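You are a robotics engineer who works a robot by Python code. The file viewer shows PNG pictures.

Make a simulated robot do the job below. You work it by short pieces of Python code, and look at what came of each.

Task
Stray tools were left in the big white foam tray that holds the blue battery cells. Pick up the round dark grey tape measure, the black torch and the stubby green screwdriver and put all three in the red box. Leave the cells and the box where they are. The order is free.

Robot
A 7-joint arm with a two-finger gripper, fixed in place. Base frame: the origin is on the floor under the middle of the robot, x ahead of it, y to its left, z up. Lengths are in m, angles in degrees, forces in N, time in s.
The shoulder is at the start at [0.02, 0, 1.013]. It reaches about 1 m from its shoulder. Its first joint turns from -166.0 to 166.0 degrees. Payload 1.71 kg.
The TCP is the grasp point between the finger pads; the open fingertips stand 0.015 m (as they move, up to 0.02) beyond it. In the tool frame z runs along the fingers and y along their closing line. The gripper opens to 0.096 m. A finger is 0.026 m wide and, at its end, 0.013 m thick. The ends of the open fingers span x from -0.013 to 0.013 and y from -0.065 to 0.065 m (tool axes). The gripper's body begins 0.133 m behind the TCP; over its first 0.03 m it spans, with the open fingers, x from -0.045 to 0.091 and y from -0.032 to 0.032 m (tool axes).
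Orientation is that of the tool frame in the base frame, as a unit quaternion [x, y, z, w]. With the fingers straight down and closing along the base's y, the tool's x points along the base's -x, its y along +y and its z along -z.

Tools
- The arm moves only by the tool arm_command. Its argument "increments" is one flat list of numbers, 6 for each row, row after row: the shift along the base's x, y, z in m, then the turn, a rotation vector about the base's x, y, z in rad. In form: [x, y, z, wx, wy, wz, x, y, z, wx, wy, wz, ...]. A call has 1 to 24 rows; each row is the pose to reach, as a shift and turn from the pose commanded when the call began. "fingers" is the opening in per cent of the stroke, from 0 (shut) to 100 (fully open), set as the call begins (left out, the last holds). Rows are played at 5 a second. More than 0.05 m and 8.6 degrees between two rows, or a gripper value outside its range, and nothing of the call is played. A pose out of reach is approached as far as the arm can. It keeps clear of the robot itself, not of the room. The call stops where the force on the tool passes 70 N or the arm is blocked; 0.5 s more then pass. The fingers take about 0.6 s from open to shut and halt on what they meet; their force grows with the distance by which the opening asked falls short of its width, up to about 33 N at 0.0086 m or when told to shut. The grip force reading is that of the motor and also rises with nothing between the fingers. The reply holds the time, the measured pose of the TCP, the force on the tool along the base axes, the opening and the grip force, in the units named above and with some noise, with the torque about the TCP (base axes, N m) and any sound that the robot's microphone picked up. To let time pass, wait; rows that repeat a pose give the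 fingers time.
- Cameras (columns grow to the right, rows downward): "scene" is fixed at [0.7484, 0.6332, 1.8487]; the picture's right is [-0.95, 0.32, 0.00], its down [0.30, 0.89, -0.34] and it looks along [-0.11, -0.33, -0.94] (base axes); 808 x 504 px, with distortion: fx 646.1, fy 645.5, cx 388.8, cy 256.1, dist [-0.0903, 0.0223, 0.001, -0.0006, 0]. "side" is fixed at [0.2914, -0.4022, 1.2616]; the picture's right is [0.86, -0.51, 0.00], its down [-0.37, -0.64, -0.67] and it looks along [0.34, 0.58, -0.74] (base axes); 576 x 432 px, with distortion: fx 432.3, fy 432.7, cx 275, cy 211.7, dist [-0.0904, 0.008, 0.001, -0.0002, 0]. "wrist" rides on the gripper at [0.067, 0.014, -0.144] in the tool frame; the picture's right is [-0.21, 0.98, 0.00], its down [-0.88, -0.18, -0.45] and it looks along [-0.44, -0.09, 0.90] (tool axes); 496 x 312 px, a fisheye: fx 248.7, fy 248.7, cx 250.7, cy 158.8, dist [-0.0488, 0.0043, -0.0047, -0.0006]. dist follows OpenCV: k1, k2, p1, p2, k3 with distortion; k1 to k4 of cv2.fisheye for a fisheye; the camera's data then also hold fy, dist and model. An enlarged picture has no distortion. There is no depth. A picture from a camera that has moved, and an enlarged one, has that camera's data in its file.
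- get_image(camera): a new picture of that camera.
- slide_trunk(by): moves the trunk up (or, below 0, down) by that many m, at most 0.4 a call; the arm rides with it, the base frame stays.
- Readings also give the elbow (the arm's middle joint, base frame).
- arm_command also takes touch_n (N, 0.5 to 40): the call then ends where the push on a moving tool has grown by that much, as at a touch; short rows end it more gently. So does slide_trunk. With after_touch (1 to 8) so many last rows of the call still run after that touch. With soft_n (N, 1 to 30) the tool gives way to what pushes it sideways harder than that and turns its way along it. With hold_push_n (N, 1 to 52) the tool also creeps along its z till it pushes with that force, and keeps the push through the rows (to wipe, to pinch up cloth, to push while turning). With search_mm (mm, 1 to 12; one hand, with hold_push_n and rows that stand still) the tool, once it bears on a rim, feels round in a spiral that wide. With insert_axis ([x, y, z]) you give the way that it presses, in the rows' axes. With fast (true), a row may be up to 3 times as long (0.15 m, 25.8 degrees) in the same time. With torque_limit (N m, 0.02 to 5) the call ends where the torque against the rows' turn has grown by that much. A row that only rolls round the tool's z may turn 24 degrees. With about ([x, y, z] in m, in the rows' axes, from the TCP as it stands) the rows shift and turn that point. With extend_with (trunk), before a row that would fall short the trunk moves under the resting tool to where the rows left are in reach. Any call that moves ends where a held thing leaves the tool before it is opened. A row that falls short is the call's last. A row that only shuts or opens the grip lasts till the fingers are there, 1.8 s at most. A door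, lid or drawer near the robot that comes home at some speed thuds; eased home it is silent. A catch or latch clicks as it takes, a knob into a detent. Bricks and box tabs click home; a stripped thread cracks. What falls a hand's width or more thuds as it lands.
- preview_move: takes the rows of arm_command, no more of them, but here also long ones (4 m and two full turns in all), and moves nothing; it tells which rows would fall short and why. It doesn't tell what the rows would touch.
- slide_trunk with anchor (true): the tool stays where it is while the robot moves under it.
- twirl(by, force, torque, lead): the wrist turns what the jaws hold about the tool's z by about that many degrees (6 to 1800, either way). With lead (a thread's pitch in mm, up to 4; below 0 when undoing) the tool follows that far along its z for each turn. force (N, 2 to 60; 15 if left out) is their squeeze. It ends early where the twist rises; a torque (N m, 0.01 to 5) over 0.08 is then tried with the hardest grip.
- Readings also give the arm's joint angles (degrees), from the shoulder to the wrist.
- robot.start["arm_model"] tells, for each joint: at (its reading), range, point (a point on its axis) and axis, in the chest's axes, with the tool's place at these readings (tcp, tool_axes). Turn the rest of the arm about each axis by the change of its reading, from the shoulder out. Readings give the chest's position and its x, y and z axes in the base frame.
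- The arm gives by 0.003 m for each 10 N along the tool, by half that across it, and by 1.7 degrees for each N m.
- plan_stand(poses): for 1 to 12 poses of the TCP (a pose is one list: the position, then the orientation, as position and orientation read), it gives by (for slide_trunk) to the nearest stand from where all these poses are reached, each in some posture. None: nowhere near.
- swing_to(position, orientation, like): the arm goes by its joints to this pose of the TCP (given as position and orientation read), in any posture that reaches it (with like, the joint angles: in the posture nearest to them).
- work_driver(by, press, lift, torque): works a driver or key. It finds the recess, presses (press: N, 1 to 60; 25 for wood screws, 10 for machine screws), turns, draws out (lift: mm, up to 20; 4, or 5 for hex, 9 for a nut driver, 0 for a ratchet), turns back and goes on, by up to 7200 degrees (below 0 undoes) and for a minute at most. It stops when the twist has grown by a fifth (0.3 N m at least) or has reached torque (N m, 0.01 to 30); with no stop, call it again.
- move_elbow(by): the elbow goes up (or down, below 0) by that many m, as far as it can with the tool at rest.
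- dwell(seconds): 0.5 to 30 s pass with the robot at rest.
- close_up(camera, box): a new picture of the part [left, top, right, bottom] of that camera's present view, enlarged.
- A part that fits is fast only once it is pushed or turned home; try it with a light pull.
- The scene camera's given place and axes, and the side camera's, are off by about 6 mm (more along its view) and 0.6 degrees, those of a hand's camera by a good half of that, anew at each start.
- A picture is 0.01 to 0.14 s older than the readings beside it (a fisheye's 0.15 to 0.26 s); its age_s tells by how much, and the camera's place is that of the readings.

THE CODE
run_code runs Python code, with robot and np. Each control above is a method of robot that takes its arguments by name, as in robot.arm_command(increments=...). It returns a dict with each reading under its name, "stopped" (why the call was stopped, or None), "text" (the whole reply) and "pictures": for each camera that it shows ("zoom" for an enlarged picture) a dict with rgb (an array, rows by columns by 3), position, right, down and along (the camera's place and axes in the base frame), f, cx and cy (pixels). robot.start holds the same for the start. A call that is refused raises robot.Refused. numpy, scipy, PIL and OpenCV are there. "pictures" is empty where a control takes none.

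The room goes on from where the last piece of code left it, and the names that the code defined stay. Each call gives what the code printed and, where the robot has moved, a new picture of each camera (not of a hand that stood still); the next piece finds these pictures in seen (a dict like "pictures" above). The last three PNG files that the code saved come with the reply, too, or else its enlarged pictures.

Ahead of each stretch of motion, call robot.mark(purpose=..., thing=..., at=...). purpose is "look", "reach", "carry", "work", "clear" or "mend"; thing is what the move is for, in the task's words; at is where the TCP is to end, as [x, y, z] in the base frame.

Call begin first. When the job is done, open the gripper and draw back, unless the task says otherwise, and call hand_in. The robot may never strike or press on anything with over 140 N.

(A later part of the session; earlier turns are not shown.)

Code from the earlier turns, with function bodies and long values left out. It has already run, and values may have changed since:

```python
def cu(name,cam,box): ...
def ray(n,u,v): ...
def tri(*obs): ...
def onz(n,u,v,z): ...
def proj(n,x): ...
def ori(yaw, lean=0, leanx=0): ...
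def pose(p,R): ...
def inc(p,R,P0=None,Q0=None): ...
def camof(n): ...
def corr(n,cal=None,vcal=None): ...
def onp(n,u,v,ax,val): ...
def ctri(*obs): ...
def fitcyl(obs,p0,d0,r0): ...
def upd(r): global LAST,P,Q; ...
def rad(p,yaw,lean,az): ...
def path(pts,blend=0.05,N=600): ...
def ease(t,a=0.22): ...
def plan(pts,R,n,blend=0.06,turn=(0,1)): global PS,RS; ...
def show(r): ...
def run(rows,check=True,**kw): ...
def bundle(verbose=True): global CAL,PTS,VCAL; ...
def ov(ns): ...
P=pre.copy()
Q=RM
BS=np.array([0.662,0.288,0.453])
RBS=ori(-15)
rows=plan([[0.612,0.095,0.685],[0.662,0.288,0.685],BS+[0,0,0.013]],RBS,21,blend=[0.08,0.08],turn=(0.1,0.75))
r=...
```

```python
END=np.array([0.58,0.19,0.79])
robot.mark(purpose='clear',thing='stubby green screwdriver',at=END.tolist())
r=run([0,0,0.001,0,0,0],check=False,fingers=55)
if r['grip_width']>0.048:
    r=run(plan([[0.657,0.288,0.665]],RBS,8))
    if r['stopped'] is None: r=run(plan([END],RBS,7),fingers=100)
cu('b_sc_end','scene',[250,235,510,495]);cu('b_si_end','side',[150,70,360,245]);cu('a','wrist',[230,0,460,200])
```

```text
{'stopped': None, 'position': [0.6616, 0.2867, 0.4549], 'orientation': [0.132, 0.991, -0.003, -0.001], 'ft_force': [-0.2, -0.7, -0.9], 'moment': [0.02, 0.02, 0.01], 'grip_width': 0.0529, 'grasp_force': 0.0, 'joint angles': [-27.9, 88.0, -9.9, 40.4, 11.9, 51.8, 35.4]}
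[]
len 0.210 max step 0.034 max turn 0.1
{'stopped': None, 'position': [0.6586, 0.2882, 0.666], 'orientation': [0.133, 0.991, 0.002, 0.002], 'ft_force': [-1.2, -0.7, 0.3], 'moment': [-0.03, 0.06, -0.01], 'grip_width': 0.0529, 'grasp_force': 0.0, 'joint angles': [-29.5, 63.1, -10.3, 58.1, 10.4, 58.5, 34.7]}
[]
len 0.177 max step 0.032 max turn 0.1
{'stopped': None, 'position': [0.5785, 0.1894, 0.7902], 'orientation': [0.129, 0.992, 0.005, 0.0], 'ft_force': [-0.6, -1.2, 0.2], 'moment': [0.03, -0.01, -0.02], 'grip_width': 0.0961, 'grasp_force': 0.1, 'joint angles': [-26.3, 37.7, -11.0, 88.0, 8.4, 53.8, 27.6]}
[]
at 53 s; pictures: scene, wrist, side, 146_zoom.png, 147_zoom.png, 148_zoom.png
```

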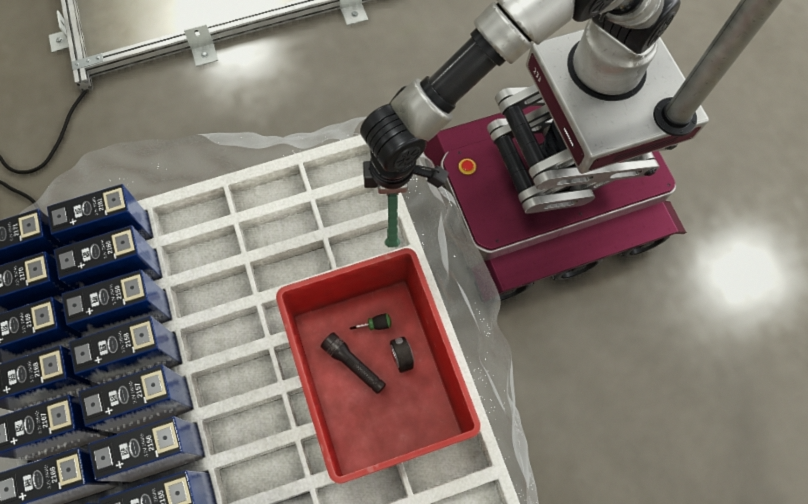

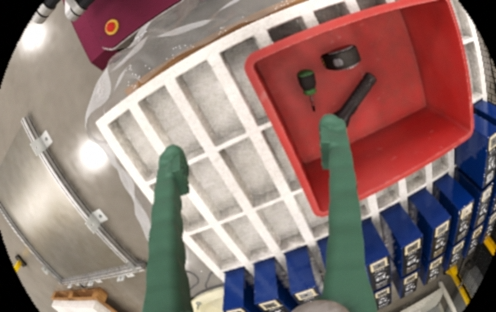

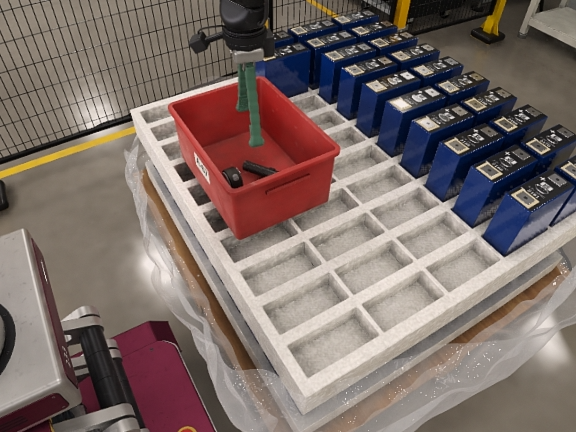

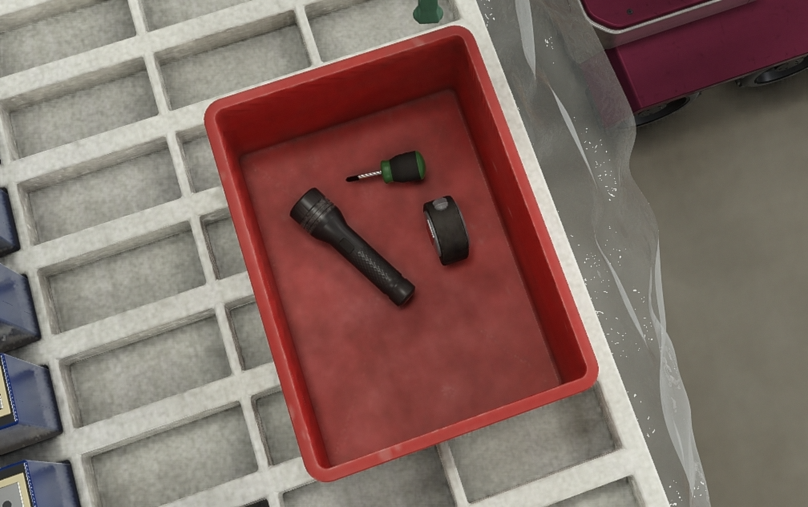

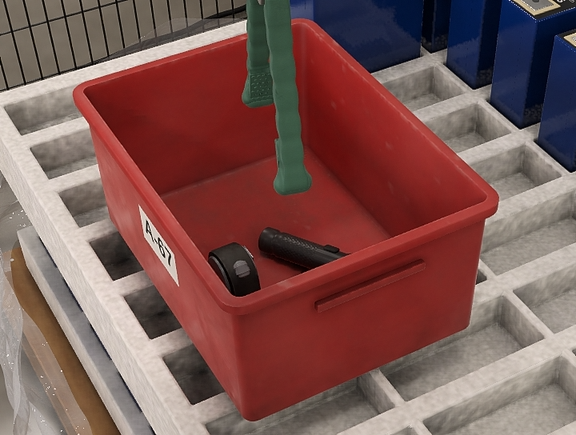

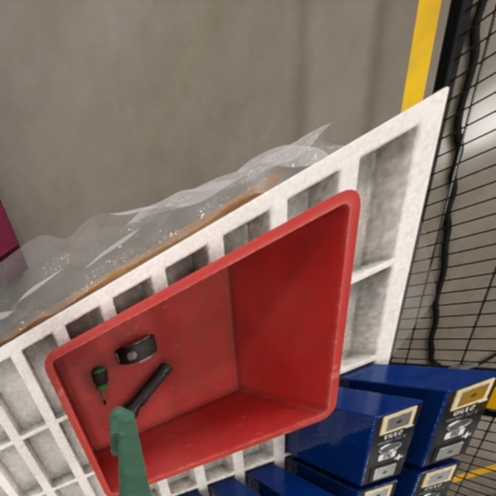

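Request:
hand_in()

```text
Handed in.
```

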